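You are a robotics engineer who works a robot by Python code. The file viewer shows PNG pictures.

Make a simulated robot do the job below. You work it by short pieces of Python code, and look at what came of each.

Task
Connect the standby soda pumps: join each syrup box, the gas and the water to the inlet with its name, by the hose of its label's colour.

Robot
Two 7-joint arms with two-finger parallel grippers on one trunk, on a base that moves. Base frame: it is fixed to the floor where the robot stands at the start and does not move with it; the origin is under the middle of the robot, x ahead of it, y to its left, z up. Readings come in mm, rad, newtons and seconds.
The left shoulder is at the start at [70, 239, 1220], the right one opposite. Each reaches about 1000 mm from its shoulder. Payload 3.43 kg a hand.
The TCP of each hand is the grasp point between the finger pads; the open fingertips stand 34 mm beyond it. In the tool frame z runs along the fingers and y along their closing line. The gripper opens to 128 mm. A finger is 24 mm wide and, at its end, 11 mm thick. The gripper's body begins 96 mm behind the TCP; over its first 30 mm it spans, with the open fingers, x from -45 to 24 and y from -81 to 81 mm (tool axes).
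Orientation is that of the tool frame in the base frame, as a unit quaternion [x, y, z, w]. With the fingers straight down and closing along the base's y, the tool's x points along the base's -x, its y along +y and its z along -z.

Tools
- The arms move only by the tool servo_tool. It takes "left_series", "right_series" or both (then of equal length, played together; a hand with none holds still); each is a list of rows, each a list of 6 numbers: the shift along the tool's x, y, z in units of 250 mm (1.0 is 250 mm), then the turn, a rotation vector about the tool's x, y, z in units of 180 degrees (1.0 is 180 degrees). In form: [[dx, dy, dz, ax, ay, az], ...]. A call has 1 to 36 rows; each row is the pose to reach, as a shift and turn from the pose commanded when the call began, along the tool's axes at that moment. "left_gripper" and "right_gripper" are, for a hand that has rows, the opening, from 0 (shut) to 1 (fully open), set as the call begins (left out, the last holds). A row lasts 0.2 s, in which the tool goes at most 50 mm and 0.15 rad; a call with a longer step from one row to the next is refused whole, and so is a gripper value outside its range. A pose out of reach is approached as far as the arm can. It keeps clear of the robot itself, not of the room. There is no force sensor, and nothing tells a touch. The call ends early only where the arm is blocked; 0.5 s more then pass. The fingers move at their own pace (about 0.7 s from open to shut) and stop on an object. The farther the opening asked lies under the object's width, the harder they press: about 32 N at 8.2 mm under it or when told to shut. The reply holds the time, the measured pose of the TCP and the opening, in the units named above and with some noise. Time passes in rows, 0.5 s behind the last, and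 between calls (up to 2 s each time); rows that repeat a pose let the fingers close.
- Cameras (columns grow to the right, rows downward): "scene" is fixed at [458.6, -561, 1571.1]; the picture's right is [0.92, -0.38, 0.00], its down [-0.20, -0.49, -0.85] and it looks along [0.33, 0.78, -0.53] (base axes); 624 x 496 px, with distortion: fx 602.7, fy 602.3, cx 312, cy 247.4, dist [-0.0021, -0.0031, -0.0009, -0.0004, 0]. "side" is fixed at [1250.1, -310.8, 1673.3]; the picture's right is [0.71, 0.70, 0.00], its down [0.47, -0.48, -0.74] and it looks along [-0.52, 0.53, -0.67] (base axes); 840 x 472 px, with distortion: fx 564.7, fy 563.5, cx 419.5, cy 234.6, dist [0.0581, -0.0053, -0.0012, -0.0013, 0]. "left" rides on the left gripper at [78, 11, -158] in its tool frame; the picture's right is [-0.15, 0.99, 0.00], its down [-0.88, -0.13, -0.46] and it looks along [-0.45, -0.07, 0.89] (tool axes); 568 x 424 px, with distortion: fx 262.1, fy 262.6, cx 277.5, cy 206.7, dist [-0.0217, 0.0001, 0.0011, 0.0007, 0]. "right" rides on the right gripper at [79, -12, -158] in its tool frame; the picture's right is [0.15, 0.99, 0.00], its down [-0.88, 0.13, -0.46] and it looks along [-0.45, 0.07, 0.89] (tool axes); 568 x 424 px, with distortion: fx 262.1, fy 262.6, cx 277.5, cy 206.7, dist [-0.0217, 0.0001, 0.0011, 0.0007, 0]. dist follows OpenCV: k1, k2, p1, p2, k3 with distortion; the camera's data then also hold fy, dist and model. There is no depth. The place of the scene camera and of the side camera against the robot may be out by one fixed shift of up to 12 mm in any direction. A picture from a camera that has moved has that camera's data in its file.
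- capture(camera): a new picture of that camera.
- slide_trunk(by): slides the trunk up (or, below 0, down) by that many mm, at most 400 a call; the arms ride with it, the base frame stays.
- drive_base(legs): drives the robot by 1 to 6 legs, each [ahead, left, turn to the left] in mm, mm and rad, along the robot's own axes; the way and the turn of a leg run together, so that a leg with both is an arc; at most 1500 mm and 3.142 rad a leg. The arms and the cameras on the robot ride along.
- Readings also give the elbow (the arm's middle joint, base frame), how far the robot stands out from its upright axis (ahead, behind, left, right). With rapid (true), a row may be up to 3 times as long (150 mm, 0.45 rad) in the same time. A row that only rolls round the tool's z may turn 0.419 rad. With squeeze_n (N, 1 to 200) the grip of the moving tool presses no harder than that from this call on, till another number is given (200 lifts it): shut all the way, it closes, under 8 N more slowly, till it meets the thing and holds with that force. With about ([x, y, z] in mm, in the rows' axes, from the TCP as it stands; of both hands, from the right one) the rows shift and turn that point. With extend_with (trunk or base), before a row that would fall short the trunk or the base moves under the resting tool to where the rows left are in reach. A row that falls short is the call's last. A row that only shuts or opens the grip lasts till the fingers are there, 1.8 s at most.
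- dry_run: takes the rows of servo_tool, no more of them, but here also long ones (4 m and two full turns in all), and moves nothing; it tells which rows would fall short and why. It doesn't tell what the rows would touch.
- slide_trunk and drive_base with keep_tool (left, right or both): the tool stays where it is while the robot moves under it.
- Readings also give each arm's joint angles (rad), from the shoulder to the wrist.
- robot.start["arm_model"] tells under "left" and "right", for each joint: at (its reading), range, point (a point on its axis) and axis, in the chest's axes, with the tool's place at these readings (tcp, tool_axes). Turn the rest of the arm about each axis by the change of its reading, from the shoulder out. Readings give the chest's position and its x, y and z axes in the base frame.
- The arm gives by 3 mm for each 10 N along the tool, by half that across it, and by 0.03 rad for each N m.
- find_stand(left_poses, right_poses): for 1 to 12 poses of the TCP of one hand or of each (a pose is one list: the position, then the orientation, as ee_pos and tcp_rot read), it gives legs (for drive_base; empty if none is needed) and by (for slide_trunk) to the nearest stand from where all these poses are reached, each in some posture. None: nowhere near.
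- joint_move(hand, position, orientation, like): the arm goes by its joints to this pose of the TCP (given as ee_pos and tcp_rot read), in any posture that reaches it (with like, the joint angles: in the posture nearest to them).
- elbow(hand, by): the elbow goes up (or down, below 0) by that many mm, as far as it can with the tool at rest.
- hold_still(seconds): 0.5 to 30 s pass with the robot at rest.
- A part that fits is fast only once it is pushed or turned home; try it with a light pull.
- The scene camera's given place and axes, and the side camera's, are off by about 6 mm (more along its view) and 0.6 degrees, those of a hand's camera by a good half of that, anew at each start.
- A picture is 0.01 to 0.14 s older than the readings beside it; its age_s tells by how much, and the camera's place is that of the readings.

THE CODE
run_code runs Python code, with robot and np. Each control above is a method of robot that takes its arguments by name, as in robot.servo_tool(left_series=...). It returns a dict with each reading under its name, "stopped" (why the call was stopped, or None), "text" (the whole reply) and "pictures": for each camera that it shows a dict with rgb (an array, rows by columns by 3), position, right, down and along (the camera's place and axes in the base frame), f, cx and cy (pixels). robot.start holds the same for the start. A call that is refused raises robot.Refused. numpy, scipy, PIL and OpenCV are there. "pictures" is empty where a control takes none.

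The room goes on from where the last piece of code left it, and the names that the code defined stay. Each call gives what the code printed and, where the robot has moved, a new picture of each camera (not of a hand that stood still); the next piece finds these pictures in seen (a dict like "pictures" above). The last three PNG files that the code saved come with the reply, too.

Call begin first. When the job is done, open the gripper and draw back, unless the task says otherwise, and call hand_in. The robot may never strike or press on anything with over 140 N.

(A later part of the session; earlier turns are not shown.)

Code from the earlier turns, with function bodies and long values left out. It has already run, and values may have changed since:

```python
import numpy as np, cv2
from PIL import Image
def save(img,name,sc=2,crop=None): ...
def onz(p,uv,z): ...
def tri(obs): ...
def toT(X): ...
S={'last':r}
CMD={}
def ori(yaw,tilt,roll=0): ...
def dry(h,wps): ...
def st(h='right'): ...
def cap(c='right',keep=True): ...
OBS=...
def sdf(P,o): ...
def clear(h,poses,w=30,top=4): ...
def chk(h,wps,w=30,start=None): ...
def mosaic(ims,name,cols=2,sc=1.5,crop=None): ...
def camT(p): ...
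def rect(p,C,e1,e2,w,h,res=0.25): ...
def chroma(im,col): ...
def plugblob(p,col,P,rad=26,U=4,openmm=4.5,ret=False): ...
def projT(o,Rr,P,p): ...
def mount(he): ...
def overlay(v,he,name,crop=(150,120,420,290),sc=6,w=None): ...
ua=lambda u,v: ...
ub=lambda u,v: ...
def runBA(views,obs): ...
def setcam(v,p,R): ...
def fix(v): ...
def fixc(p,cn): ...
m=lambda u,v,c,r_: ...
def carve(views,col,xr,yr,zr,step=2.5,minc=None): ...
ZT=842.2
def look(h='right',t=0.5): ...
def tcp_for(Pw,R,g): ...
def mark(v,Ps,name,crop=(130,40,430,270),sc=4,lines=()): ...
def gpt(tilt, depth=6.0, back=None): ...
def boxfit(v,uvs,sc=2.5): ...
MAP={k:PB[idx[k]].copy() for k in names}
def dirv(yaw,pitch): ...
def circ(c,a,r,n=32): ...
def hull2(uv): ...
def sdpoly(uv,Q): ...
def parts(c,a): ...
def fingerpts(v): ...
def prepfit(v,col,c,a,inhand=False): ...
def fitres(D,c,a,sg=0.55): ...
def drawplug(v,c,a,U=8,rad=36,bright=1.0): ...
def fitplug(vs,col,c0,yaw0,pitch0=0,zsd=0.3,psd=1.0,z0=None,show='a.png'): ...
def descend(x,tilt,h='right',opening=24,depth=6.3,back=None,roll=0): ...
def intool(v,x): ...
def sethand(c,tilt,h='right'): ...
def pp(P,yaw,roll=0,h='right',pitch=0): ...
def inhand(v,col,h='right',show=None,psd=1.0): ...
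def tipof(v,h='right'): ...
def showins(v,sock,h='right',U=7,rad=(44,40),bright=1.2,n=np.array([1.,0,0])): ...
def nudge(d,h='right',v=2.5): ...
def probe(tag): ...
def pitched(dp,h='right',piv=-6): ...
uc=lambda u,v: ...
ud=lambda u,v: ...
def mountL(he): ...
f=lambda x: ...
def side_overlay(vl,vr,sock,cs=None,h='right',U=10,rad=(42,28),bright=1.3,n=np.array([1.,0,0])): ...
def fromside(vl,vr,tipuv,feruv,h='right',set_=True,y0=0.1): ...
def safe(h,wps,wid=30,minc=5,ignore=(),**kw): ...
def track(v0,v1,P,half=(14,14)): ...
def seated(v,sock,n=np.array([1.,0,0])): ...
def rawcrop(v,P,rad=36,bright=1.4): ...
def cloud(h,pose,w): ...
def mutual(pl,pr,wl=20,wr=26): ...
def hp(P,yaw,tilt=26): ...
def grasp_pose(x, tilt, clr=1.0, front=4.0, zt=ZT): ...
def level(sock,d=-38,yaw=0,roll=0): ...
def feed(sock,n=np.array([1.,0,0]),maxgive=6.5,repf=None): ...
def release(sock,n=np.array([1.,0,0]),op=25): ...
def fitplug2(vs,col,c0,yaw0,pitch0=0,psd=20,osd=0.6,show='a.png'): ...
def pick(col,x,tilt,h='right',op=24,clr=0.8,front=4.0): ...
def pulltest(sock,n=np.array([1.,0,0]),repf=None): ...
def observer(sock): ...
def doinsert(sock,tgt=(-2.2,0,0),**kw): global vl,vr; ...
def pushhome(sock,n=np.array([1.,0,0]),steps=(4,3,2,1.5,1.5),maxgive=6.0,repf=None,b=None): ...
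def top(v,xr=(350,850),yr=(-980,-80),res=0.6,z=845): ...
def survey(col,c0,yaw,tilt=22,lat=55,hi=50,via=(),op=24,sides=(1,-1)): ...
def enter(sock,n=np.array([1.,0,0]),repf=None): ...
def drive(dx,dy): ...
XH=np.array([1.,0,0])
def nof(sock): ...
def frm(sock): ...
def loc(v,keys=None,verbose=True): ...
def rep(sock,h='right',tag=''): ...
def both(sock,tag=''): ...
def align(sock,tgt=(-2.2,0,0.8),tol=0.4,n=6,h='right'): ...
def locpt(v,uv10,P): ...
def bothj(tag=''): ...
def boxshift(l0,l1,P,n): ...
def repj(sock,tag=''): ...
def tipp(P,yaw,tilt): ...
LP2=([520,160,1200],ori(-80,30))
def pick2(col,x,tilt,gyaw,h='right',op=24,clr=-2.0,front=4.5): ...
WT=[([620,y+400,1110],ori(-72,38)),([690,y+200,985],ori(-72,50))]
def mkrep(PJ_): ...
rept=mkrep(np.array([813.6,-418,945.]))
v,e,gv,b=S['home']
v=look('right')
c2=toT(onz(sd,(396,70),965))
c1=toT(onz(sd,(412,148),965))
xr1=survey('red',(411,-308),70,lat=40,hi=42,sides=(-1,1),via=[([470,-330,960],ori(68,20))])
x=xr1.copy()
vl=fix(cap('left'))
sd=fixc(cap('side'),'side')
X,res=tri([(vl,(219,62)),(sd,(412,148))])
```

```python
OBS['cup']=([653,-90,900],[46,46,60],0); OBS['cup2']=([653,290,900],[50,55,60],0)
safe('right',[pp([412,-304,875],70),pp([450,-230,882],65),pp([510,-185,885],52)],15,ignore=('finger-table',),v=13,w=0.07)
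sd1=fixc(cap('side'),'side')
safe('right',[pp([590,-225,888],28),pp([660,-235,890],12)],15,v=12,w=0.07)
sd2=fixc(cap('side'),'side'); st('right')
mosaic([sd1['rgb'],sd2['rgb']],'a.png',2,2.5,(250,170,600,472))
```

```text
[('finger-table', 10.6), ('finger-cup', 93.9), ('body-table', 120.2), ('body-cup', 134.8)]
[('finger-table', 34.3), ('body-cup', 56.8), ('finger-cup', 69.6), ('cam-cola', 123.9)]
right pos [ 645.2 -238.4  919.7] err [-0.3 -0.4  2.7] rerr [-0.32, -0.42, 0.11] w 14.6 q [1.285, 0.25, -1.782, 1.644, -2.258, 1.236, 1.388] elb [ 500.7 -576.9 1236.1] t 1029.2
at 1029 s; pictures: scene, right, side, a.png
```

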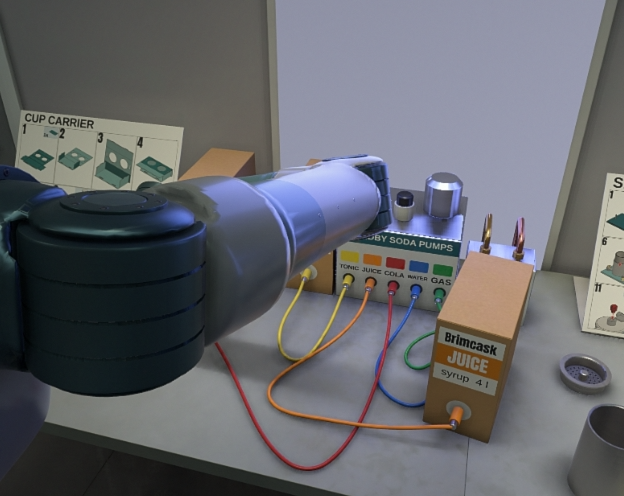

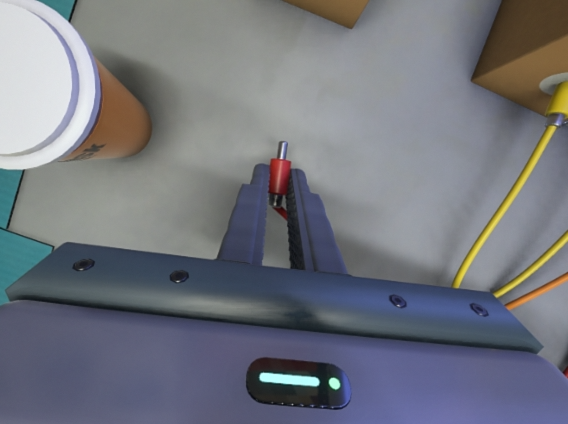

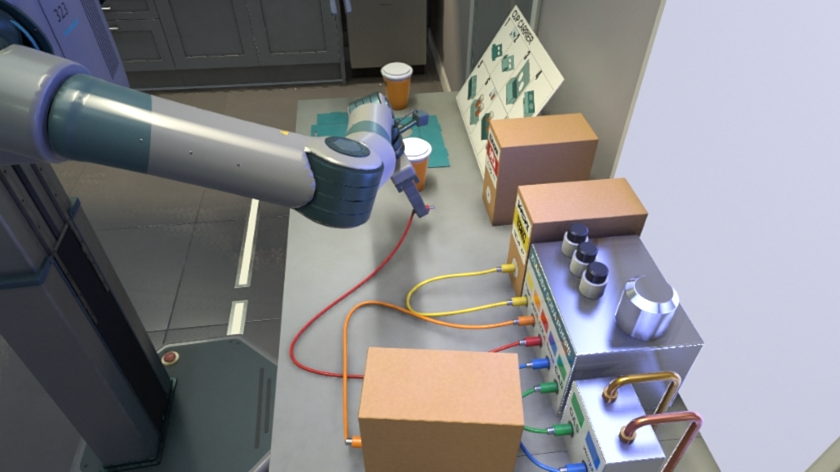

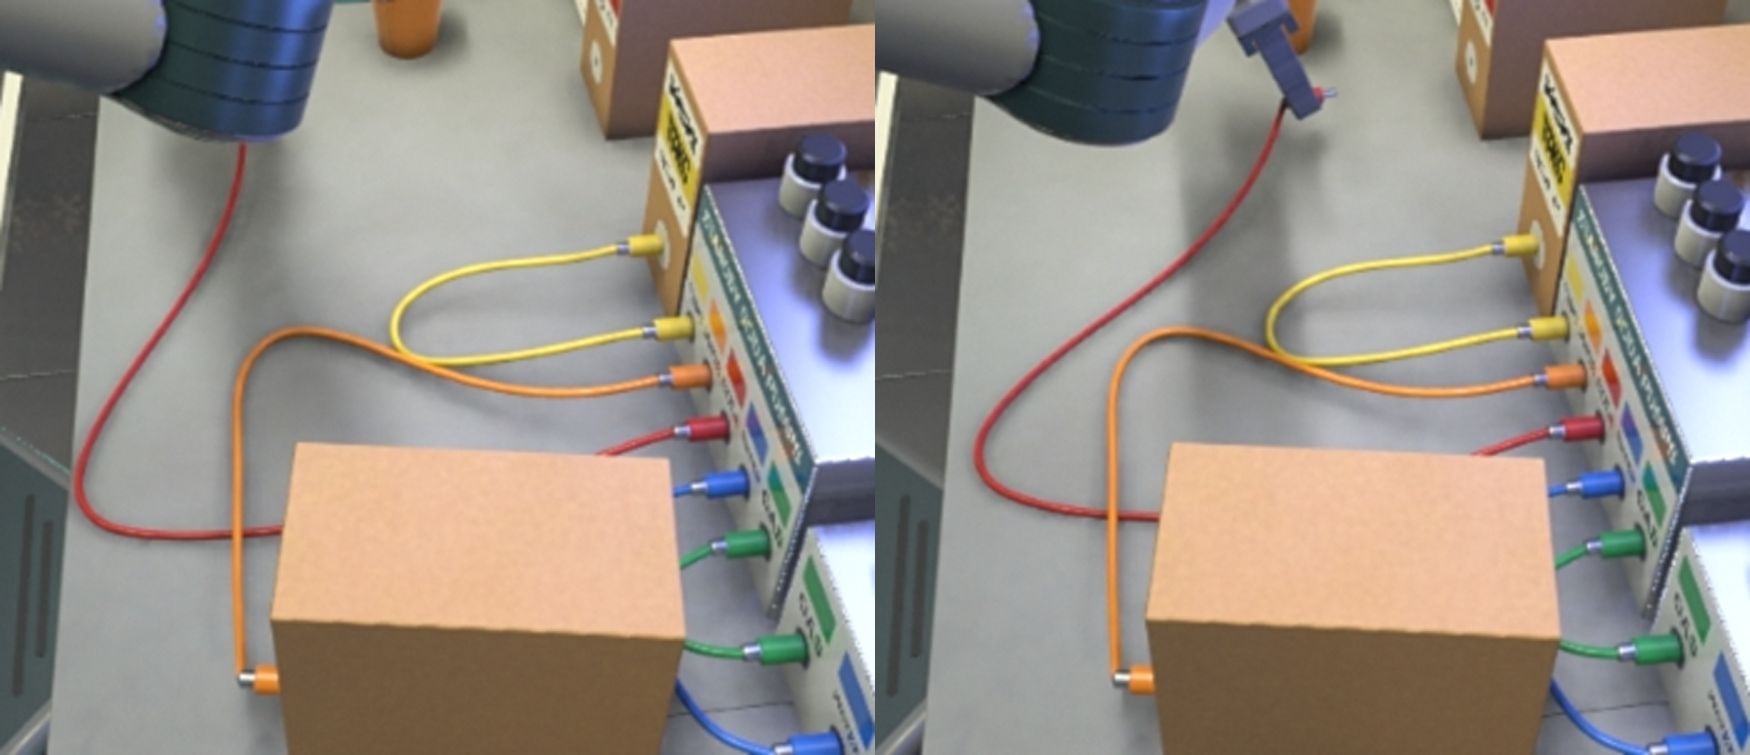

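```python
safe('right',[pp([720,-215,892],3),pp(MAP['cola']+[-70,0,3],0)],15,v=12,w=0.07)
v0=loc(look('right'))
safe('right',[pp(MAP['cola']+[-39,0,2.5],0)],15,v=8,w=0.07); st('right')
print(chk('right',[pp(MAP['cola']+[-12,0,2],0)],15), dry('right',[pp(MAP['cola']+[-5,0,2],0)]))
y=MAP['cola'][1]
for pl in (([690,y+215,985],ori(-72,50)),([690,y+200,1000],ori(-72,48)),([700,y+200,1000],ori(-76,48))):
    print(clear('left',[(np.array(pl[0],float),pl[1])],22),mutual(pl,CMD['right'],22,15),dry('left',[([600,y+400,1130],ori(-72,38)),pl]))
im=rect(v0,[812.3,-203.5,900],(0,-1,0),(0,0,-1),140,140,0.25); im2=top(v0,(760,850),(-280,-130),0.25,z=840.5)
Image.fromarray(im).save('a.png'); Image.fromarray(im2).save('b.png')
```

```text
[('body-cup', 31.5), ('finger-cup', 35.1), ('finger-table', 39.2), ('cam-cola', 57.5)]
 loc ['cola'] [0.8, -0.04, 0.23] [-0.0, -0.0, -0.0] rms 0.02
[('finger-cola', 30.3), ('body-cup', 31.0), ('finger-cup', 36.3), ('finger-table', 39.2)]
right pos [ 757.9 -203.1  918.3] err [-0.4  0.5  0.8] rerr [-0.13, -0.08, 0.16] w 14.6 q [1.274, 0.038, -1.693, 1.101, -2.145, 1.182, 1.248] elb [ 502.7 -487.8 1231.3] t 1034.7
[('finger-cola', 3.3), ('body-cup', 30.7), ('cam-cola', 33.3), ('body-cola', 38.7)] every row is in reach
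[('finger-cup', 20.5), ('body-sign', 60.9), ('finger-sign', 88.6), ('body-cup2', 108.7)] 96.8 every row is in reach
[('finger-cup', 18.5), ('body-sign', 60.0), ('finger-sign', 88.8), ('wrist-sign', 113.5)] 80.6 every row is in reach
[('finger-cup', 19.3), ('body-sign', 44.8), ('finger-sign', 78.9), ('wrist-sign', 94.4)] 81.6 every row is in reach
at 1035 s; pictures: scene, right, side, a.png, b.png
```

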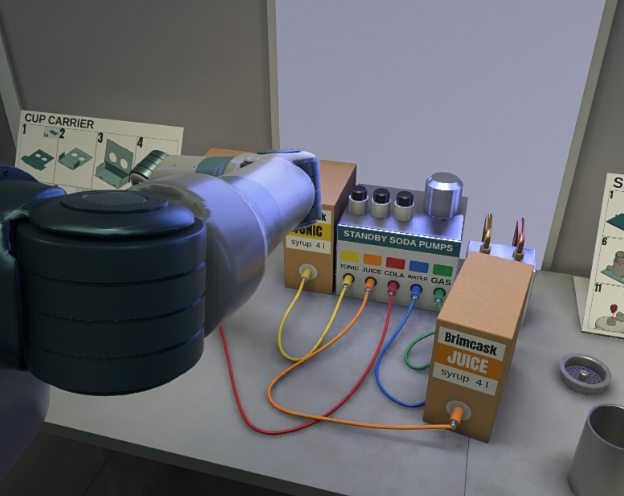

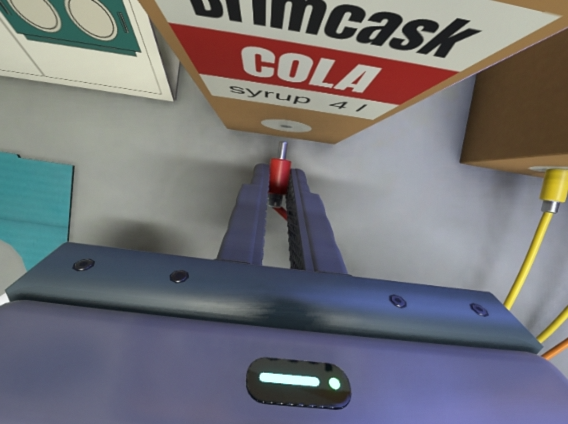

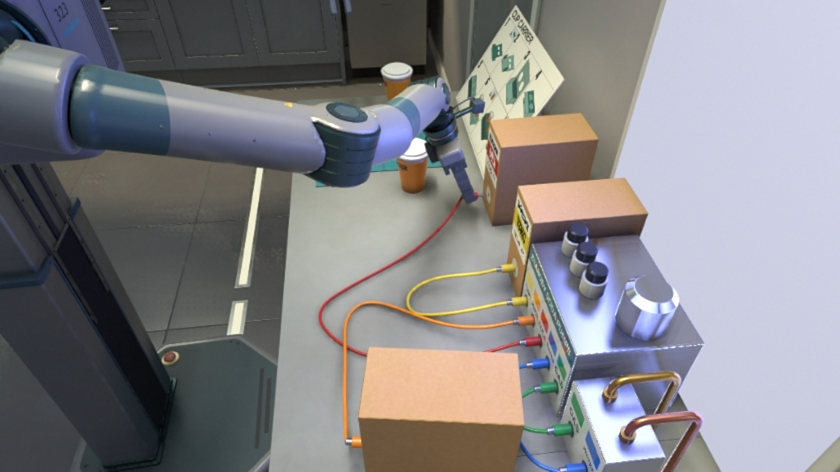

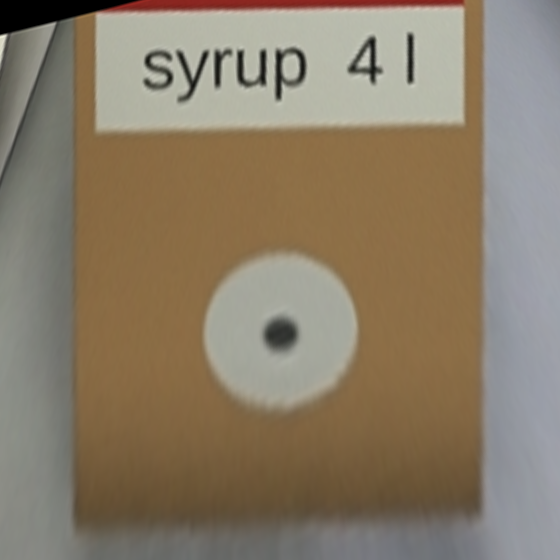

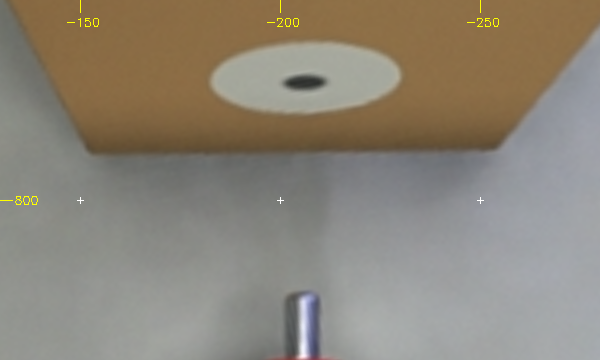

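```python
WC=[([600,y+400,1130],ori(-72,38)),([690,y+235,1000],ori(-72,50))]
safe('left',WC,22,minc=25); st('left')
vr,vl,e=both('cola')
Image.fromarray(side_overlay(vl,vr,'cola')).save('a.png'); Image.fromarray(showins(vr,'cola')).save('b.png')
```

```text
[('finger-cup', 45.5), ('body-sign', 60.9), ('finger-sign', 88.6), ('body-cup2', 107.7)]
left pos [689.9  31.2 999.9] err [-0.1 -0.1 -0.1] rerr [-0.1, 0.17, -0.0] w 21.9 q [1.239, 0.969, -1.6, 1.405, -0.806, 0.791, -1.335] elb [ 326.3  307.1 1268.2] t 1038.7
 tip-sock [-11.41, 0.94, 3.65] give [0.2, 0.9, 1.1] rot [-0.03, -0.08, 0.09] w 14.6 nloc 2
   left nloc 1
at 1039 s; pictures: scene, left, side, a.png, b.png
```

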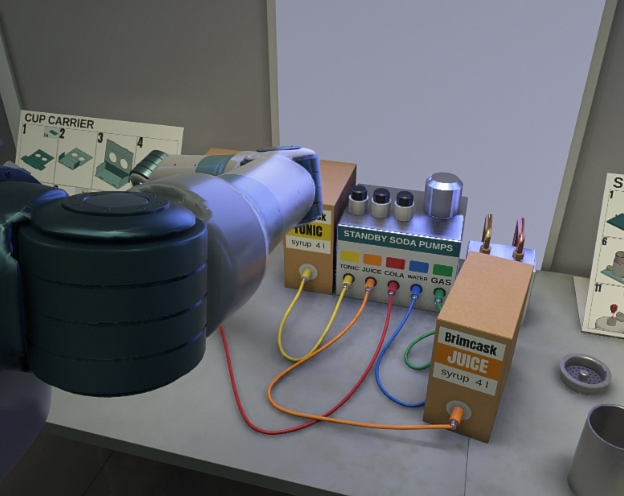

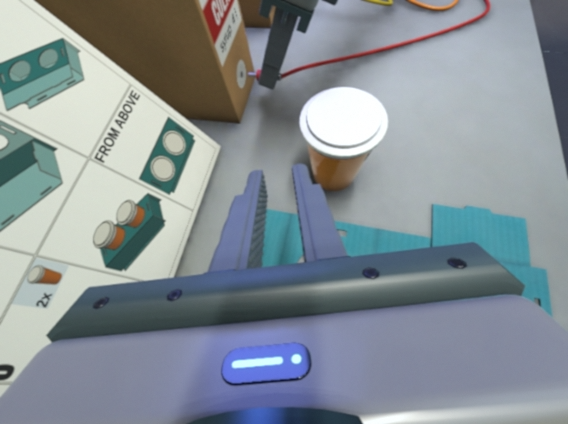

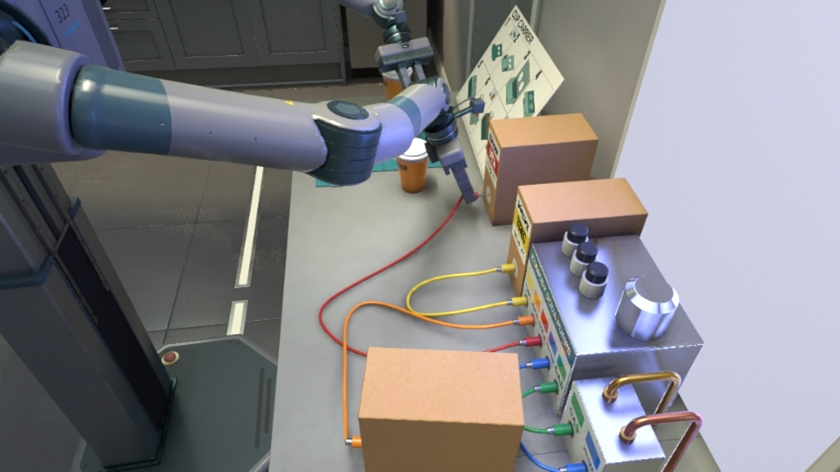

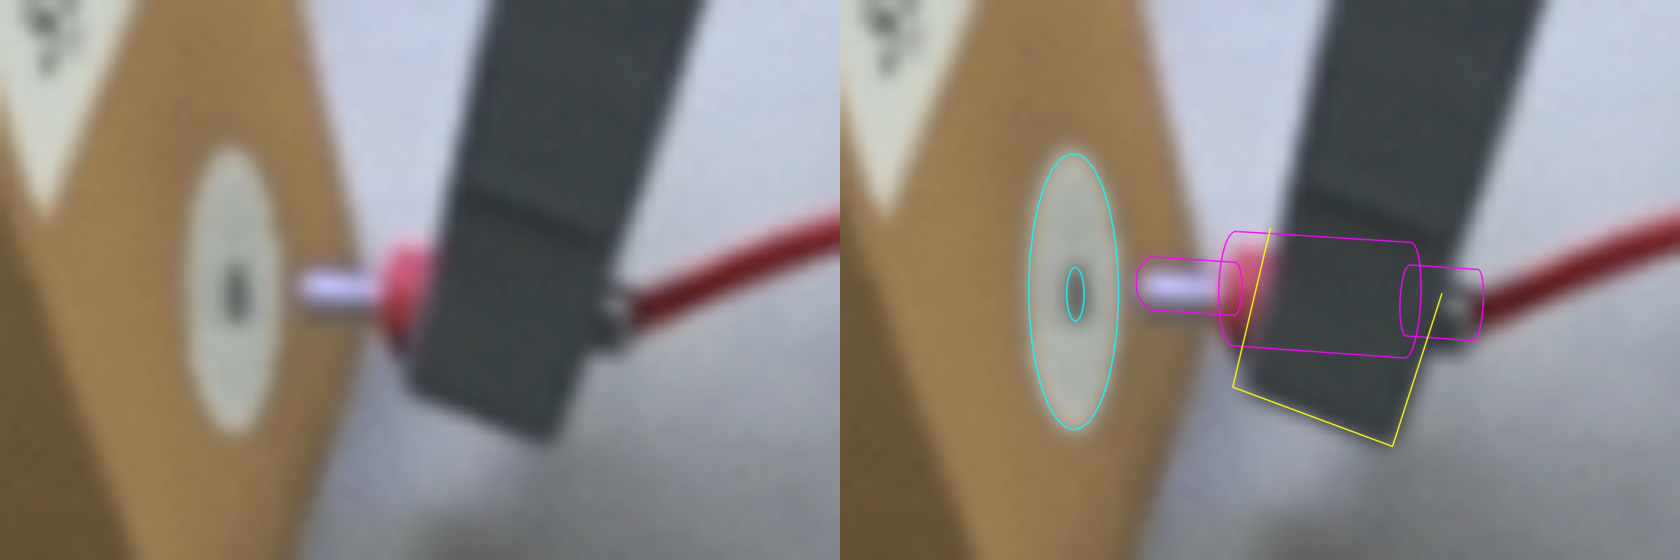

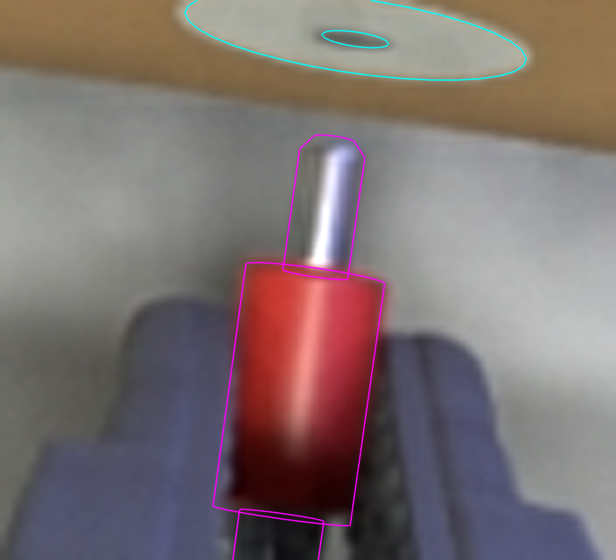

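```python
fromside(vl,vr,(297,293),(646,316),y0=0.1)
level('cola',-33,yaw=0.4); align('cola',(-3.0,0,0.5),tol=0.45,n=5); vr,vl,e=both('cola'); L0=vl
Image.fromarray(side_overlay(vl,vr,'cola')).save('a.png'); Image.fromarray(showins(vr,'cola')).save('b.png')
```

```text
tip [29.9  0.1 42.5] fer [-19.3   0.1  23.5] L 52.7 tilt 21.1 c [ 3.3  0.1 32.2]
  al tip-sock [-6.03, -0.61, -0.08] give [-0.1, 0.6, 1.0] rot [-0.03, 0.03, -0.34] w 14.6 nloc 2
  al tip-sock [-4.17, -1.42, 0.47] give [-0.9, -1.0, 1.3] rot [-0.12, 0.19, 0.2] w 14.6 nloc 0
  al tip-sock [-2.88, 1.42, 0.62] give [-0.6, 0.7, 1.3] rot [-0.11, 0.13, 0.23] w 14.6 nloc 1
  al tip-sock [-3.33, -0.83, -0.7] give [-1.0, -0.4, 0.1] rot [-0.15, 0.08, 0.2] w 14.6 nloc 0
  al tip-sock [-1.35, 1.2, 0.16] give [0.7, 1.0, 0.0] rot [-0.11, 0.09, 0.19] w 14.6 nloc 1
  al tip-sock [-4.03, 0.29, 2.04] give [-0.5, 1.0, 1.7] rot [-0.1, 0.11, 0.16] w 14.6 nloc 1
 tip-sock [-4.1, 0.42, 2.03] give [-0.6, 1.1, 1.7] rot [-0.09, 0.11, 0.17] w 14.6 nloc 1
   left nloc 0
at 1046 s; pictures: scene, right, side, a.png, b.png
```

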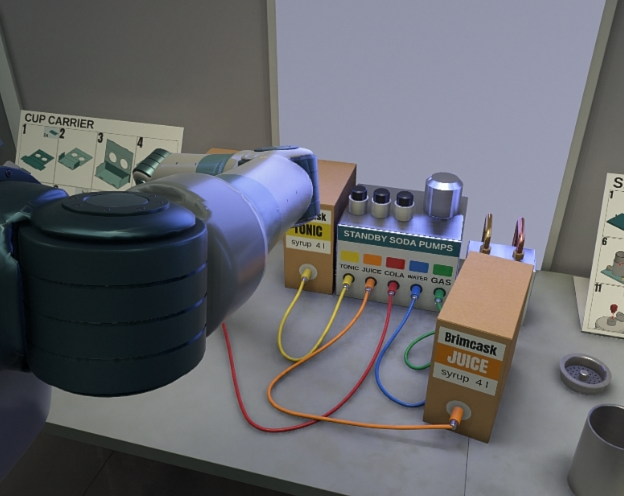

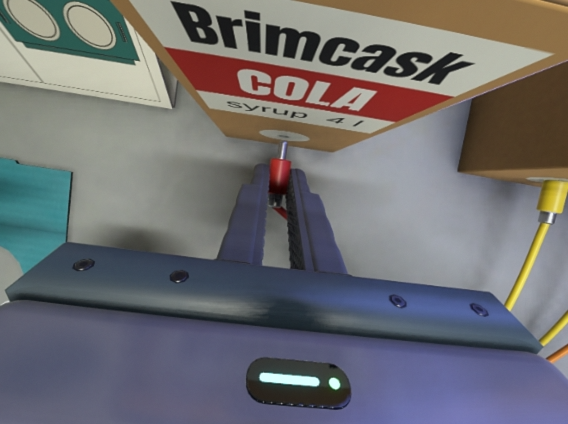

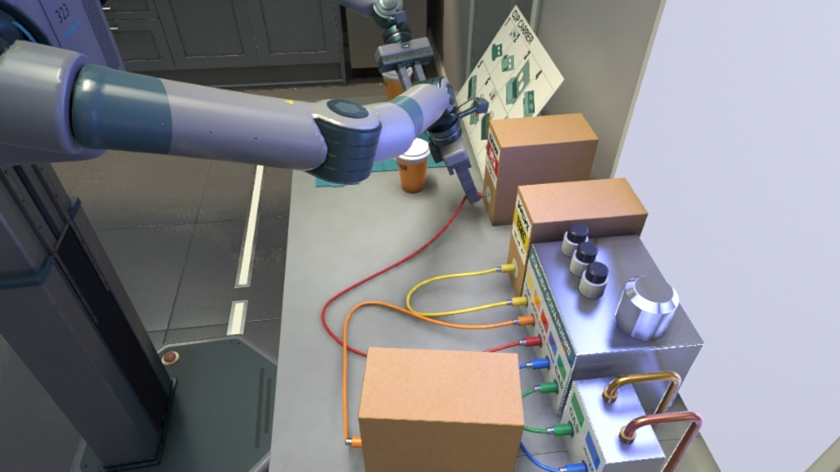

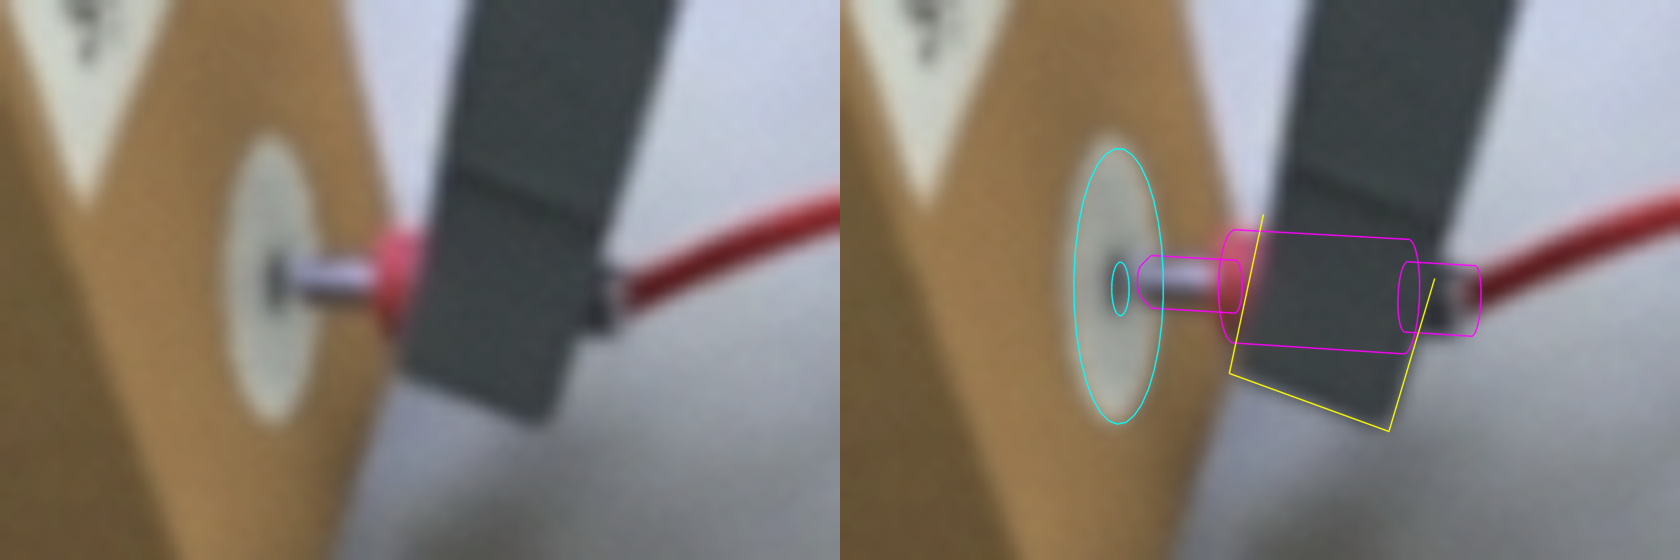

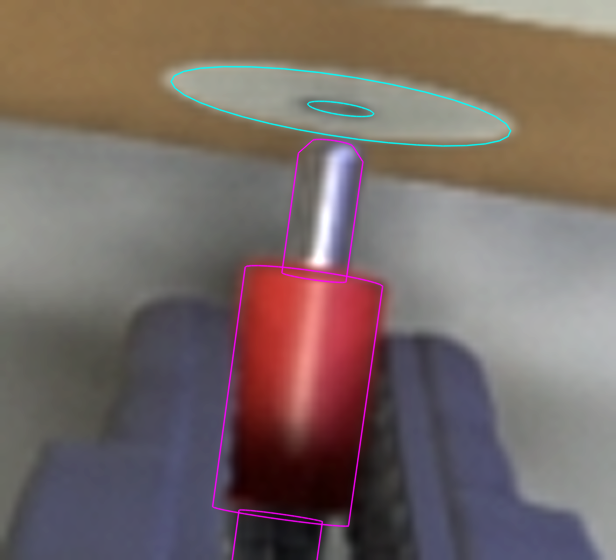

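```python
S['rsh']=np.array([0.7,0.,0.]); repc=mkrep(np.array([812.5,-188,945.]))
nudge([1.5,-0.3,-0.5],v=2)
r_=enter('cola',XH,repc)
vr,e=repc('cola'); Image.fromarray(side_overlay(S['l'],vr,'cola')).save('a.png'); Image.fromarray(showins(vr,'cola')).save('b.png')
```

```text
start tip-sock [-2.03, -0.11, 0.58] give [-0.0, 0.9, 0.7] rot [-0.15, 0.06, 0.16] w 14.6 box (0.0, 1.0)
entry tip-sock [3.57, -0.1, 1.16] give [-0.0, 0.8, 1.2] rot [-0.04, -0.03, 0.28] w 14.6 box (0.2, 1.0)
in9 tip-sock [7.81, -1.01, 1.24] give [-1.6, -0.2, 1.5] rot [0.01, 0.24, 0.28] w 14.6 box (0.6, 0.99)
   give 1.6
 tip-sock [7.87, -0.98, 1.24] give [-1.5, -0.1, 1.5] rot [0.01, 0.24, 0.28] w 14.6 box (0.5, 0.99)
at 1051 s; pictures: scene, right, side, a.png, b.png
```

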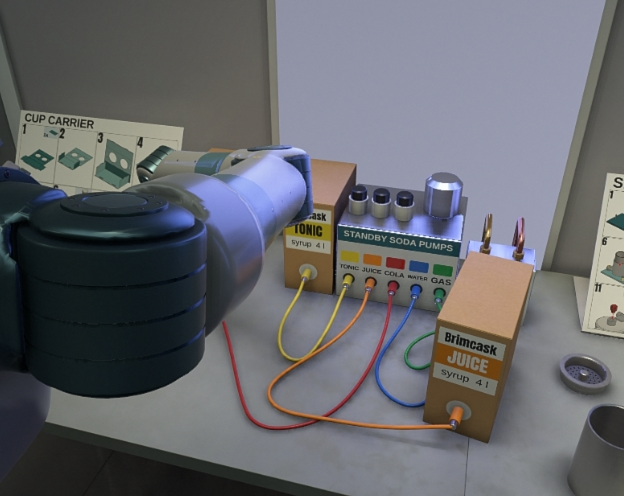

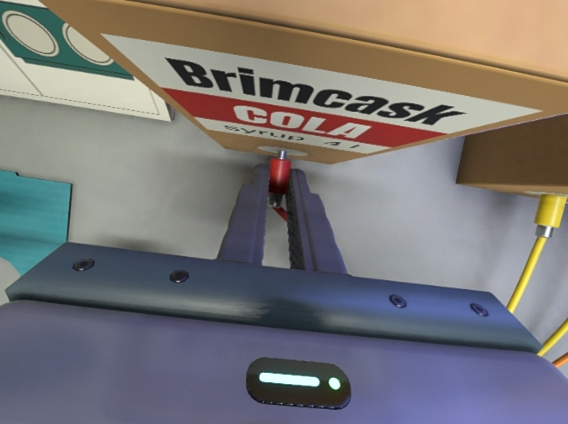

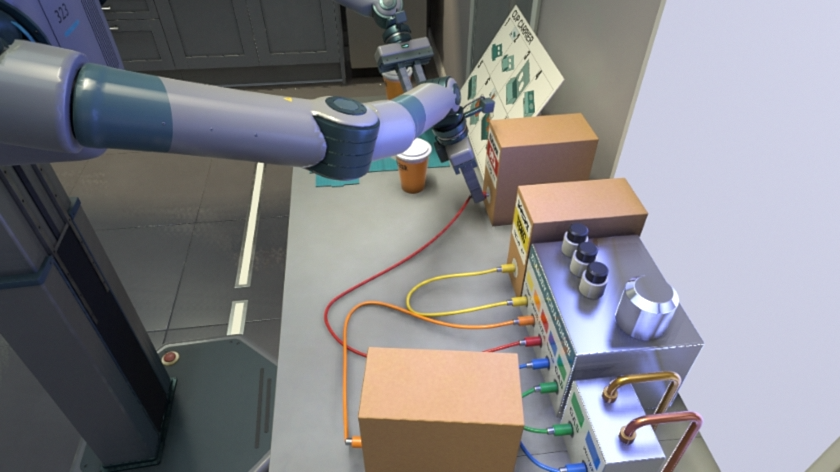

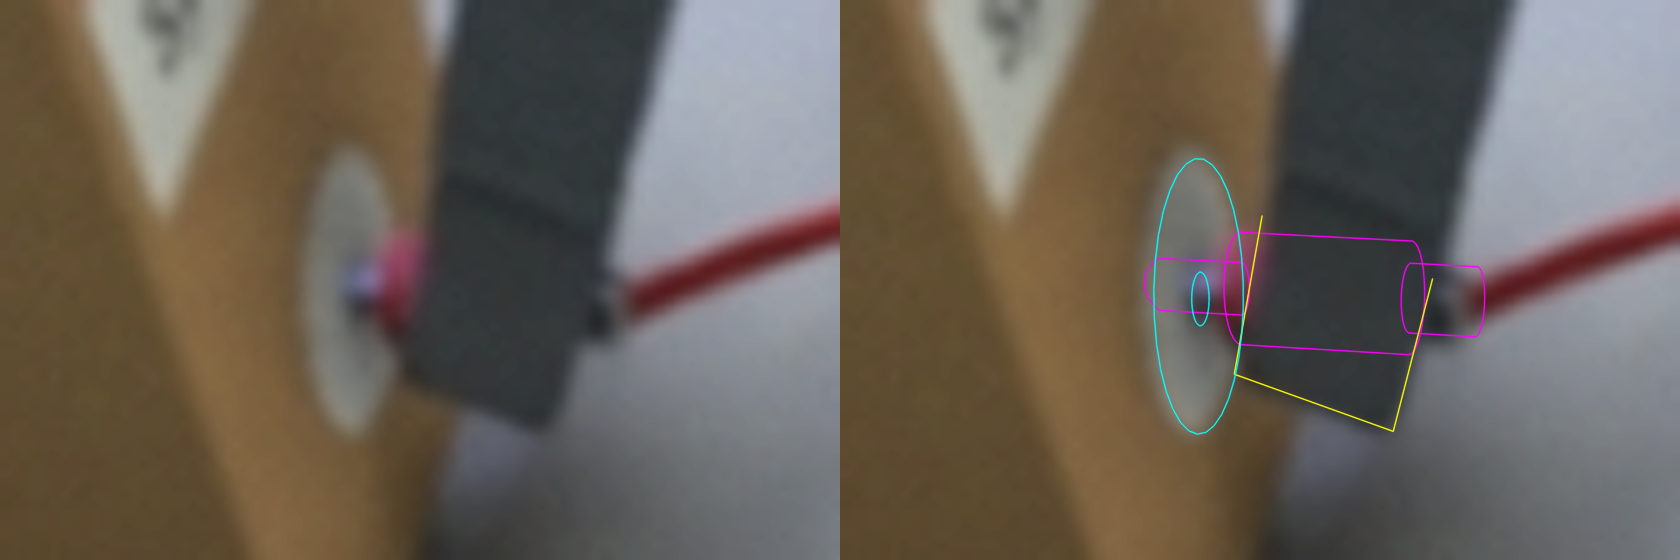

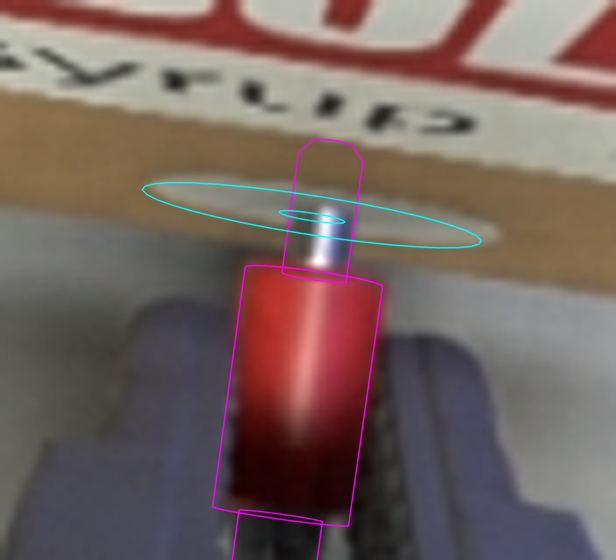

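```python
b=0.0
for d in (5,2.5,2,1.5,1.5):
    nudge([d,0,0],v=2); v,e=repc('cola',tag='push'); gv=b-(v['tool'][0]-CMD['right'][0])[0]; print('   give',round(gv,1))
    if gv>6.5 or S['bs']>2.5 or (e[0]>13.0 and gv>4.8): break
S['home']=(v,e,gv,b)
vr=v; Image.fromarray(side_overlay(S['l'],vr,'cola')).save('a.png'); Image.fromarray(showins(vr,'cola')).save('b.png')
```

```text
push tip-sock [8.62, 0.02, 0.43] give [-5.6, 0.7, 0.9] rot [0.04, 0.61, 0.41] w 14.6 box (1.0, 0.99)
   give 5.6
push tip-sock [12.98, -0.21, 1.29] give [-3.8, 0.5, 1.8] rot [0.05, 0.55, 0.39] w 14.6 box (1.1, 0.98)
   give 3.8
push tip-sock [13.14, -0.62, 0.57] give [-5.5, 0.2, 1.1] rot [-0.14, 0.71, 0.34] w 14.6 box (1.2, 0.98)
   give 5.5
at 1056 s; pictures: scene, right, side, a.png, b.png
```

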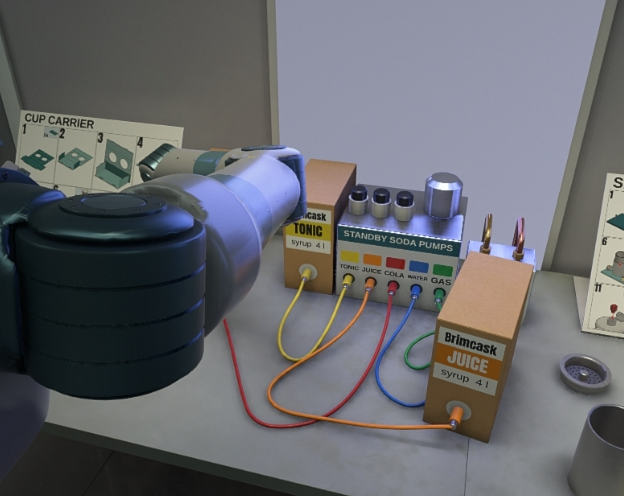

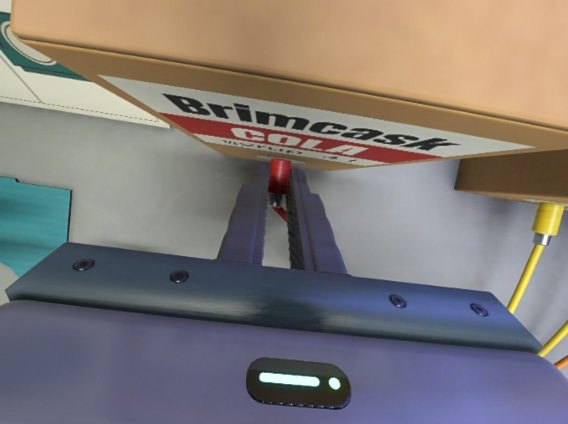

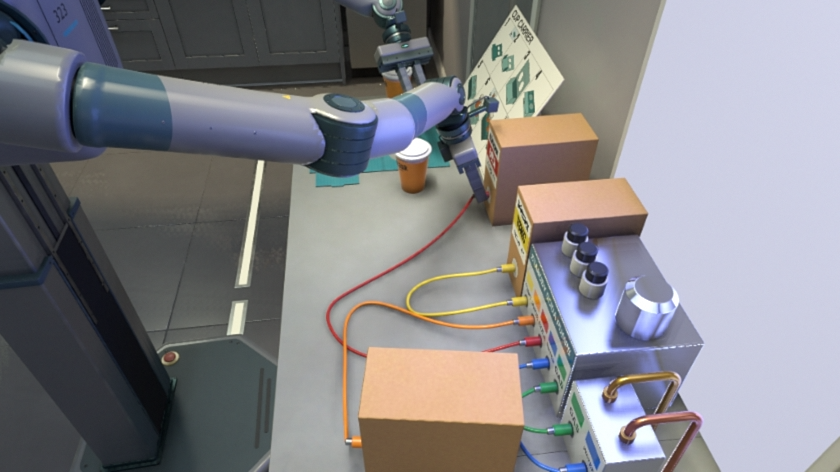

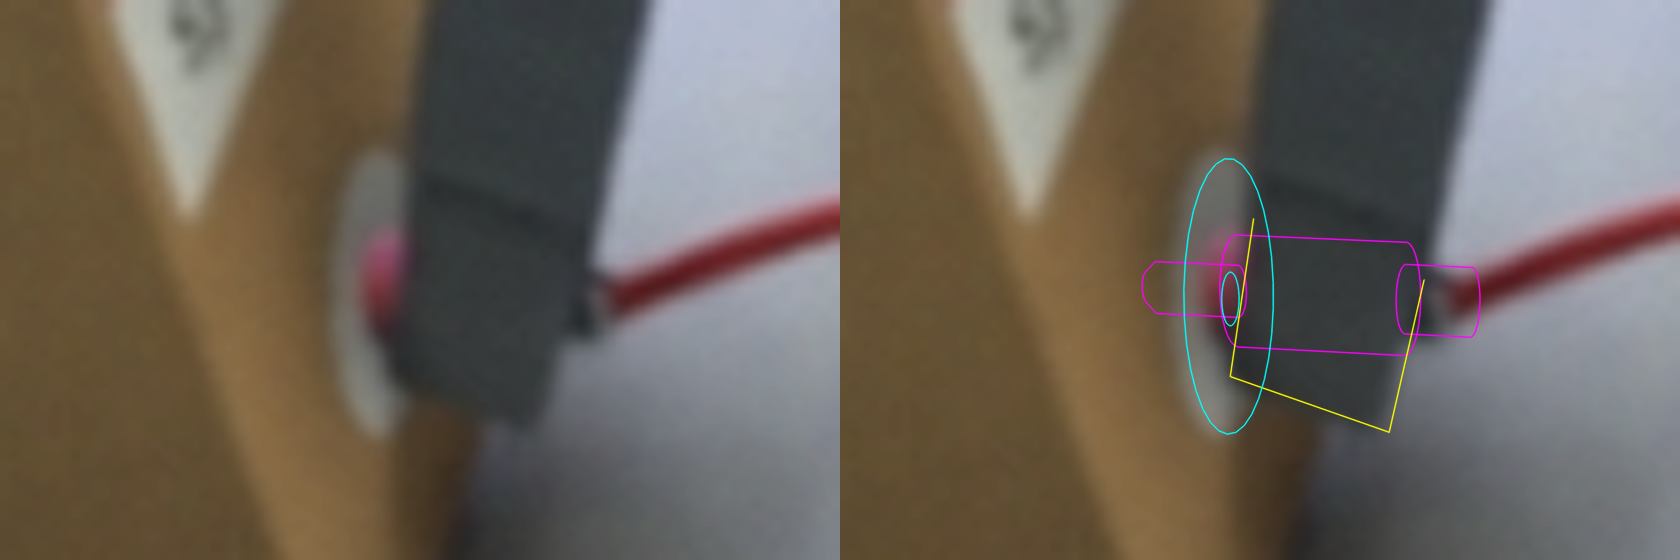

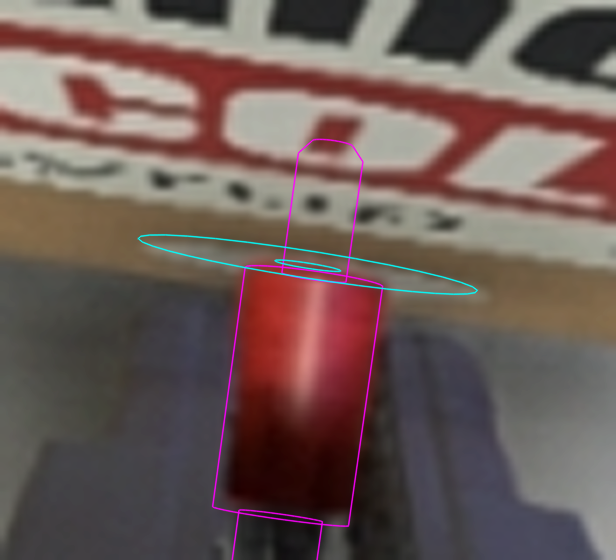

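```python
v,e,gv,b=S['home']; S['home']=(v,e,5.2,b)
pulltest('cola',XH,repc)
vr,vl=release('cola')
safe('left',[WC[0],LP2],22,minc=25)
```

```text
relax tip-sock [14.41, -0.04, 1.23] give [0.8, 0.6, 1.3] rot [0.07, -0.03, 0.52] w 14.6 box (0.1, 0.98)
pull tip-sock [13.37, -0.09, 0.53] give [1.4, 0.5, 0.4] rot [0.13, -0.25, 0.5] w 14.6 box (0.2, 0.98)
pull give 1.4 plug moved (left cam): relax ([-0.3, 0.0, -0.07], 1.0) pull ([-0.15, -0.0, -0.79], 0.99)
reseat tip-sock [14.72, -0.36, 1.14] give [-2.9, 0.6, 1.5] rot [-0.05, 0.38, 0.18] w 14.6 box (1.4, 0.98)
[('finger-cup', 58.5), ('body-sign', 66.2), ('finger-sign', 94.3), ('body-cup2', 107.8)]
at 1071 s; pictures: scene, right, left, side, a.png
```

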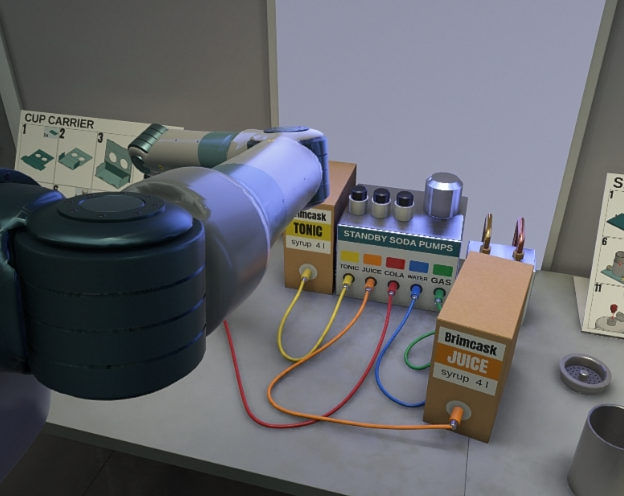

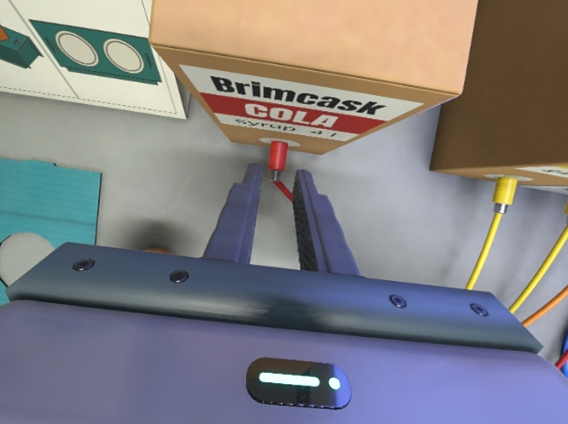

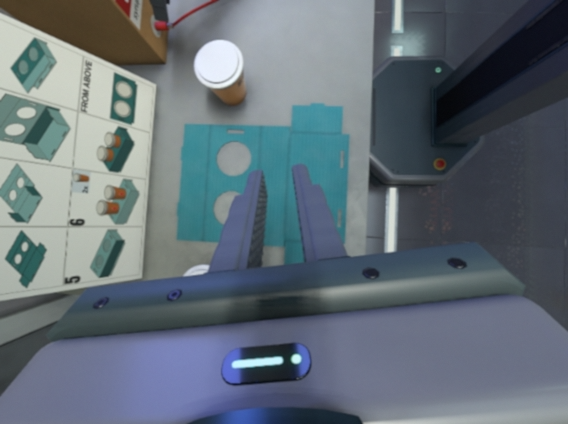

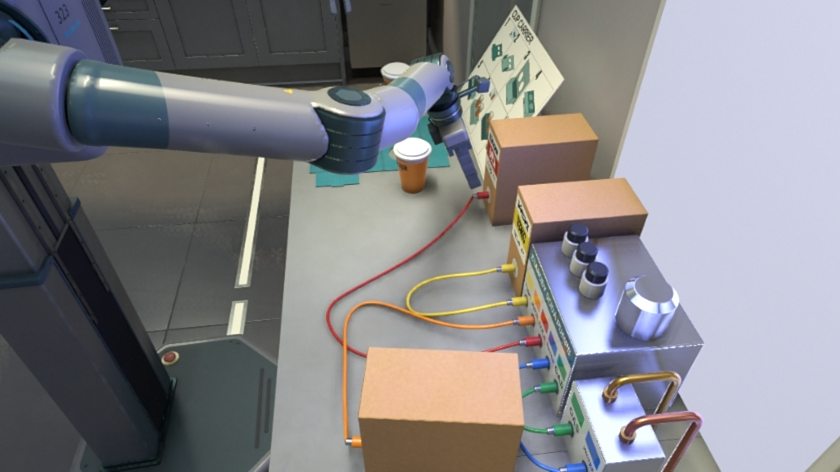

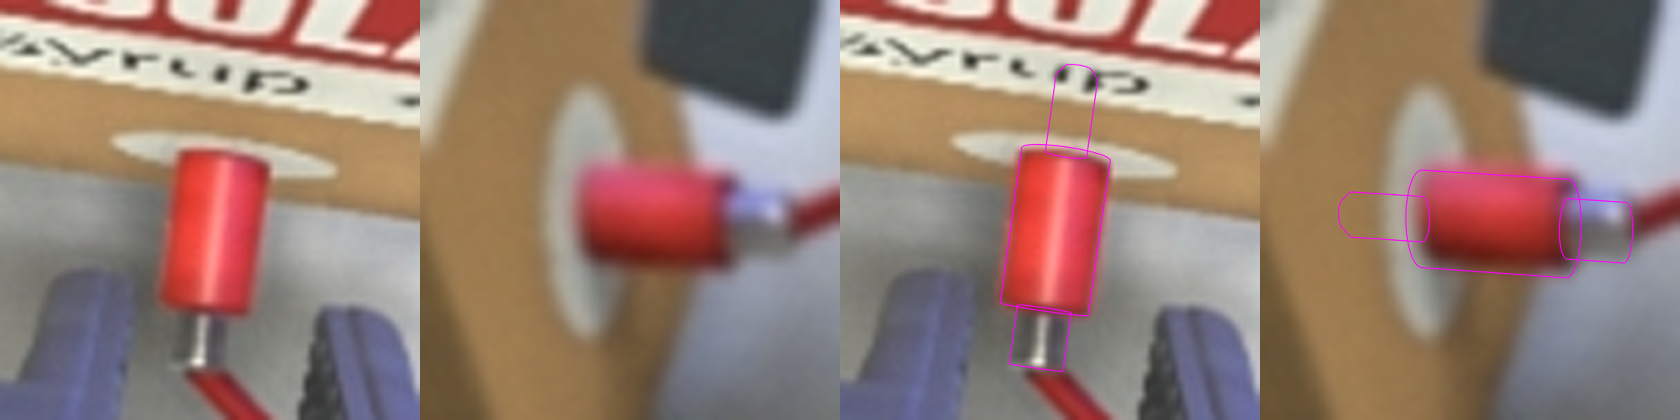

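```python
VV=[]
safe('right',[([745,-260,1010],ori(0,22)),([745,-470,985],ori(0,22))],25,v=22); VV.append(loc(look('right')))
safe('right',[([748,-610,985],ori(0,22))],25,v=20); VV.append(loc(look('right')))
safe('right',[([750,-640,1100],ori(0,18)),([755,-790,1100],ori(0,14))],25,v=20,minc=15); VV.append(loc(look('right')))
ims=[]
for k,vi in (('tonic',0),('iT',0),('iJ',1),('iC',1),('iW',1),('iG',1),('oG',2),('oW',2)):
    v=VV[vi]; c0=MAP[k]-XH*13+[0,0,0.7]
    x=fitplug([v],'',c0,0,psd=0.2,zsd=0.1,z0=c0[2],show=None); print('  ',k,'gap',round(c0[0]-x[0],1),'dy',round(x[1]-c0[1],1),'yaw',round(x[3],1))
    ims.append(rawcrop(v,MAP[k]-XH*12,rad=30,bright=1.3))
mosaic(ims,'a.png',4,0.7); save(VV[2]['rgb'],'b.png',2.5)
```

```text
[('finger-cola', 28.3), ('finger-pump', 43.6), ('finger-tonic', 44.6), ('body-cola', 68.4)]
 loc ['LiW', 'LiG', 'Ltonic'] [0.41, 0.36, -0.29] [0.03, 0.0, -0.0] rms 0.9
[('body-juice', 39.0), ('finger-pump', 40.6), ('finger-tonic', 43.8), ('finger-juice', 87.2)]
 loc ['LiJ', 'LiC', 'LoW'] [0.6, 0.49, 0.24] [0.01, -0.01, 0.01] rms 0.3
[('finger-juice', 34.5), ('finger-pump', 40.6), ('body-juice', 42.4), ('finger-pumptop', 85.8)]
 loc: none
plug [ 800.3 -433.3  888.3    0.6    0. ] rms 0.175
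   tonic gap 0.4 dy 0.0 yaw 0.6
plug [ 800.8 -518.2  888.1   -0.3   -0. ] rms 0.118
   iT gap -0.7 dy 0.1 yaw -0.3
plug [ 800.7 -563.4  887.9   -0.7   -0. ] rms 0.117
   iJ gap -0.8 dy 0.1 yaw -0.7
plug [ 800.2 -608.5  887.9   -0.4    0. ] rms 0.113
   iC gap -0.5 dy 0.1 yaw -0.4
plug [ 799.9 -653.7  887.8   -0.1   -0. ] rms 0.102
   iW gap -0.4 dy 0.1 yaw -0.1
plug [ 799.6 -698.9  888.     0.3    0. ] rms 0.11
   iG gap -0.4 dy -0.0 yaw 0.3
plug [ 798.  -769.9  888.    -1.7    0. ] rms 0.15
   oG gap 0.7 dy 1.0 yaw -1.7
plug [ 797.7 -829.8  888.1   -2.    -0. ] rms 0.118
   oW gap 0.7 dy 1.3 yaw -2.0
at 1085 s; pictures: scene, right, side, a.png, b.png
```

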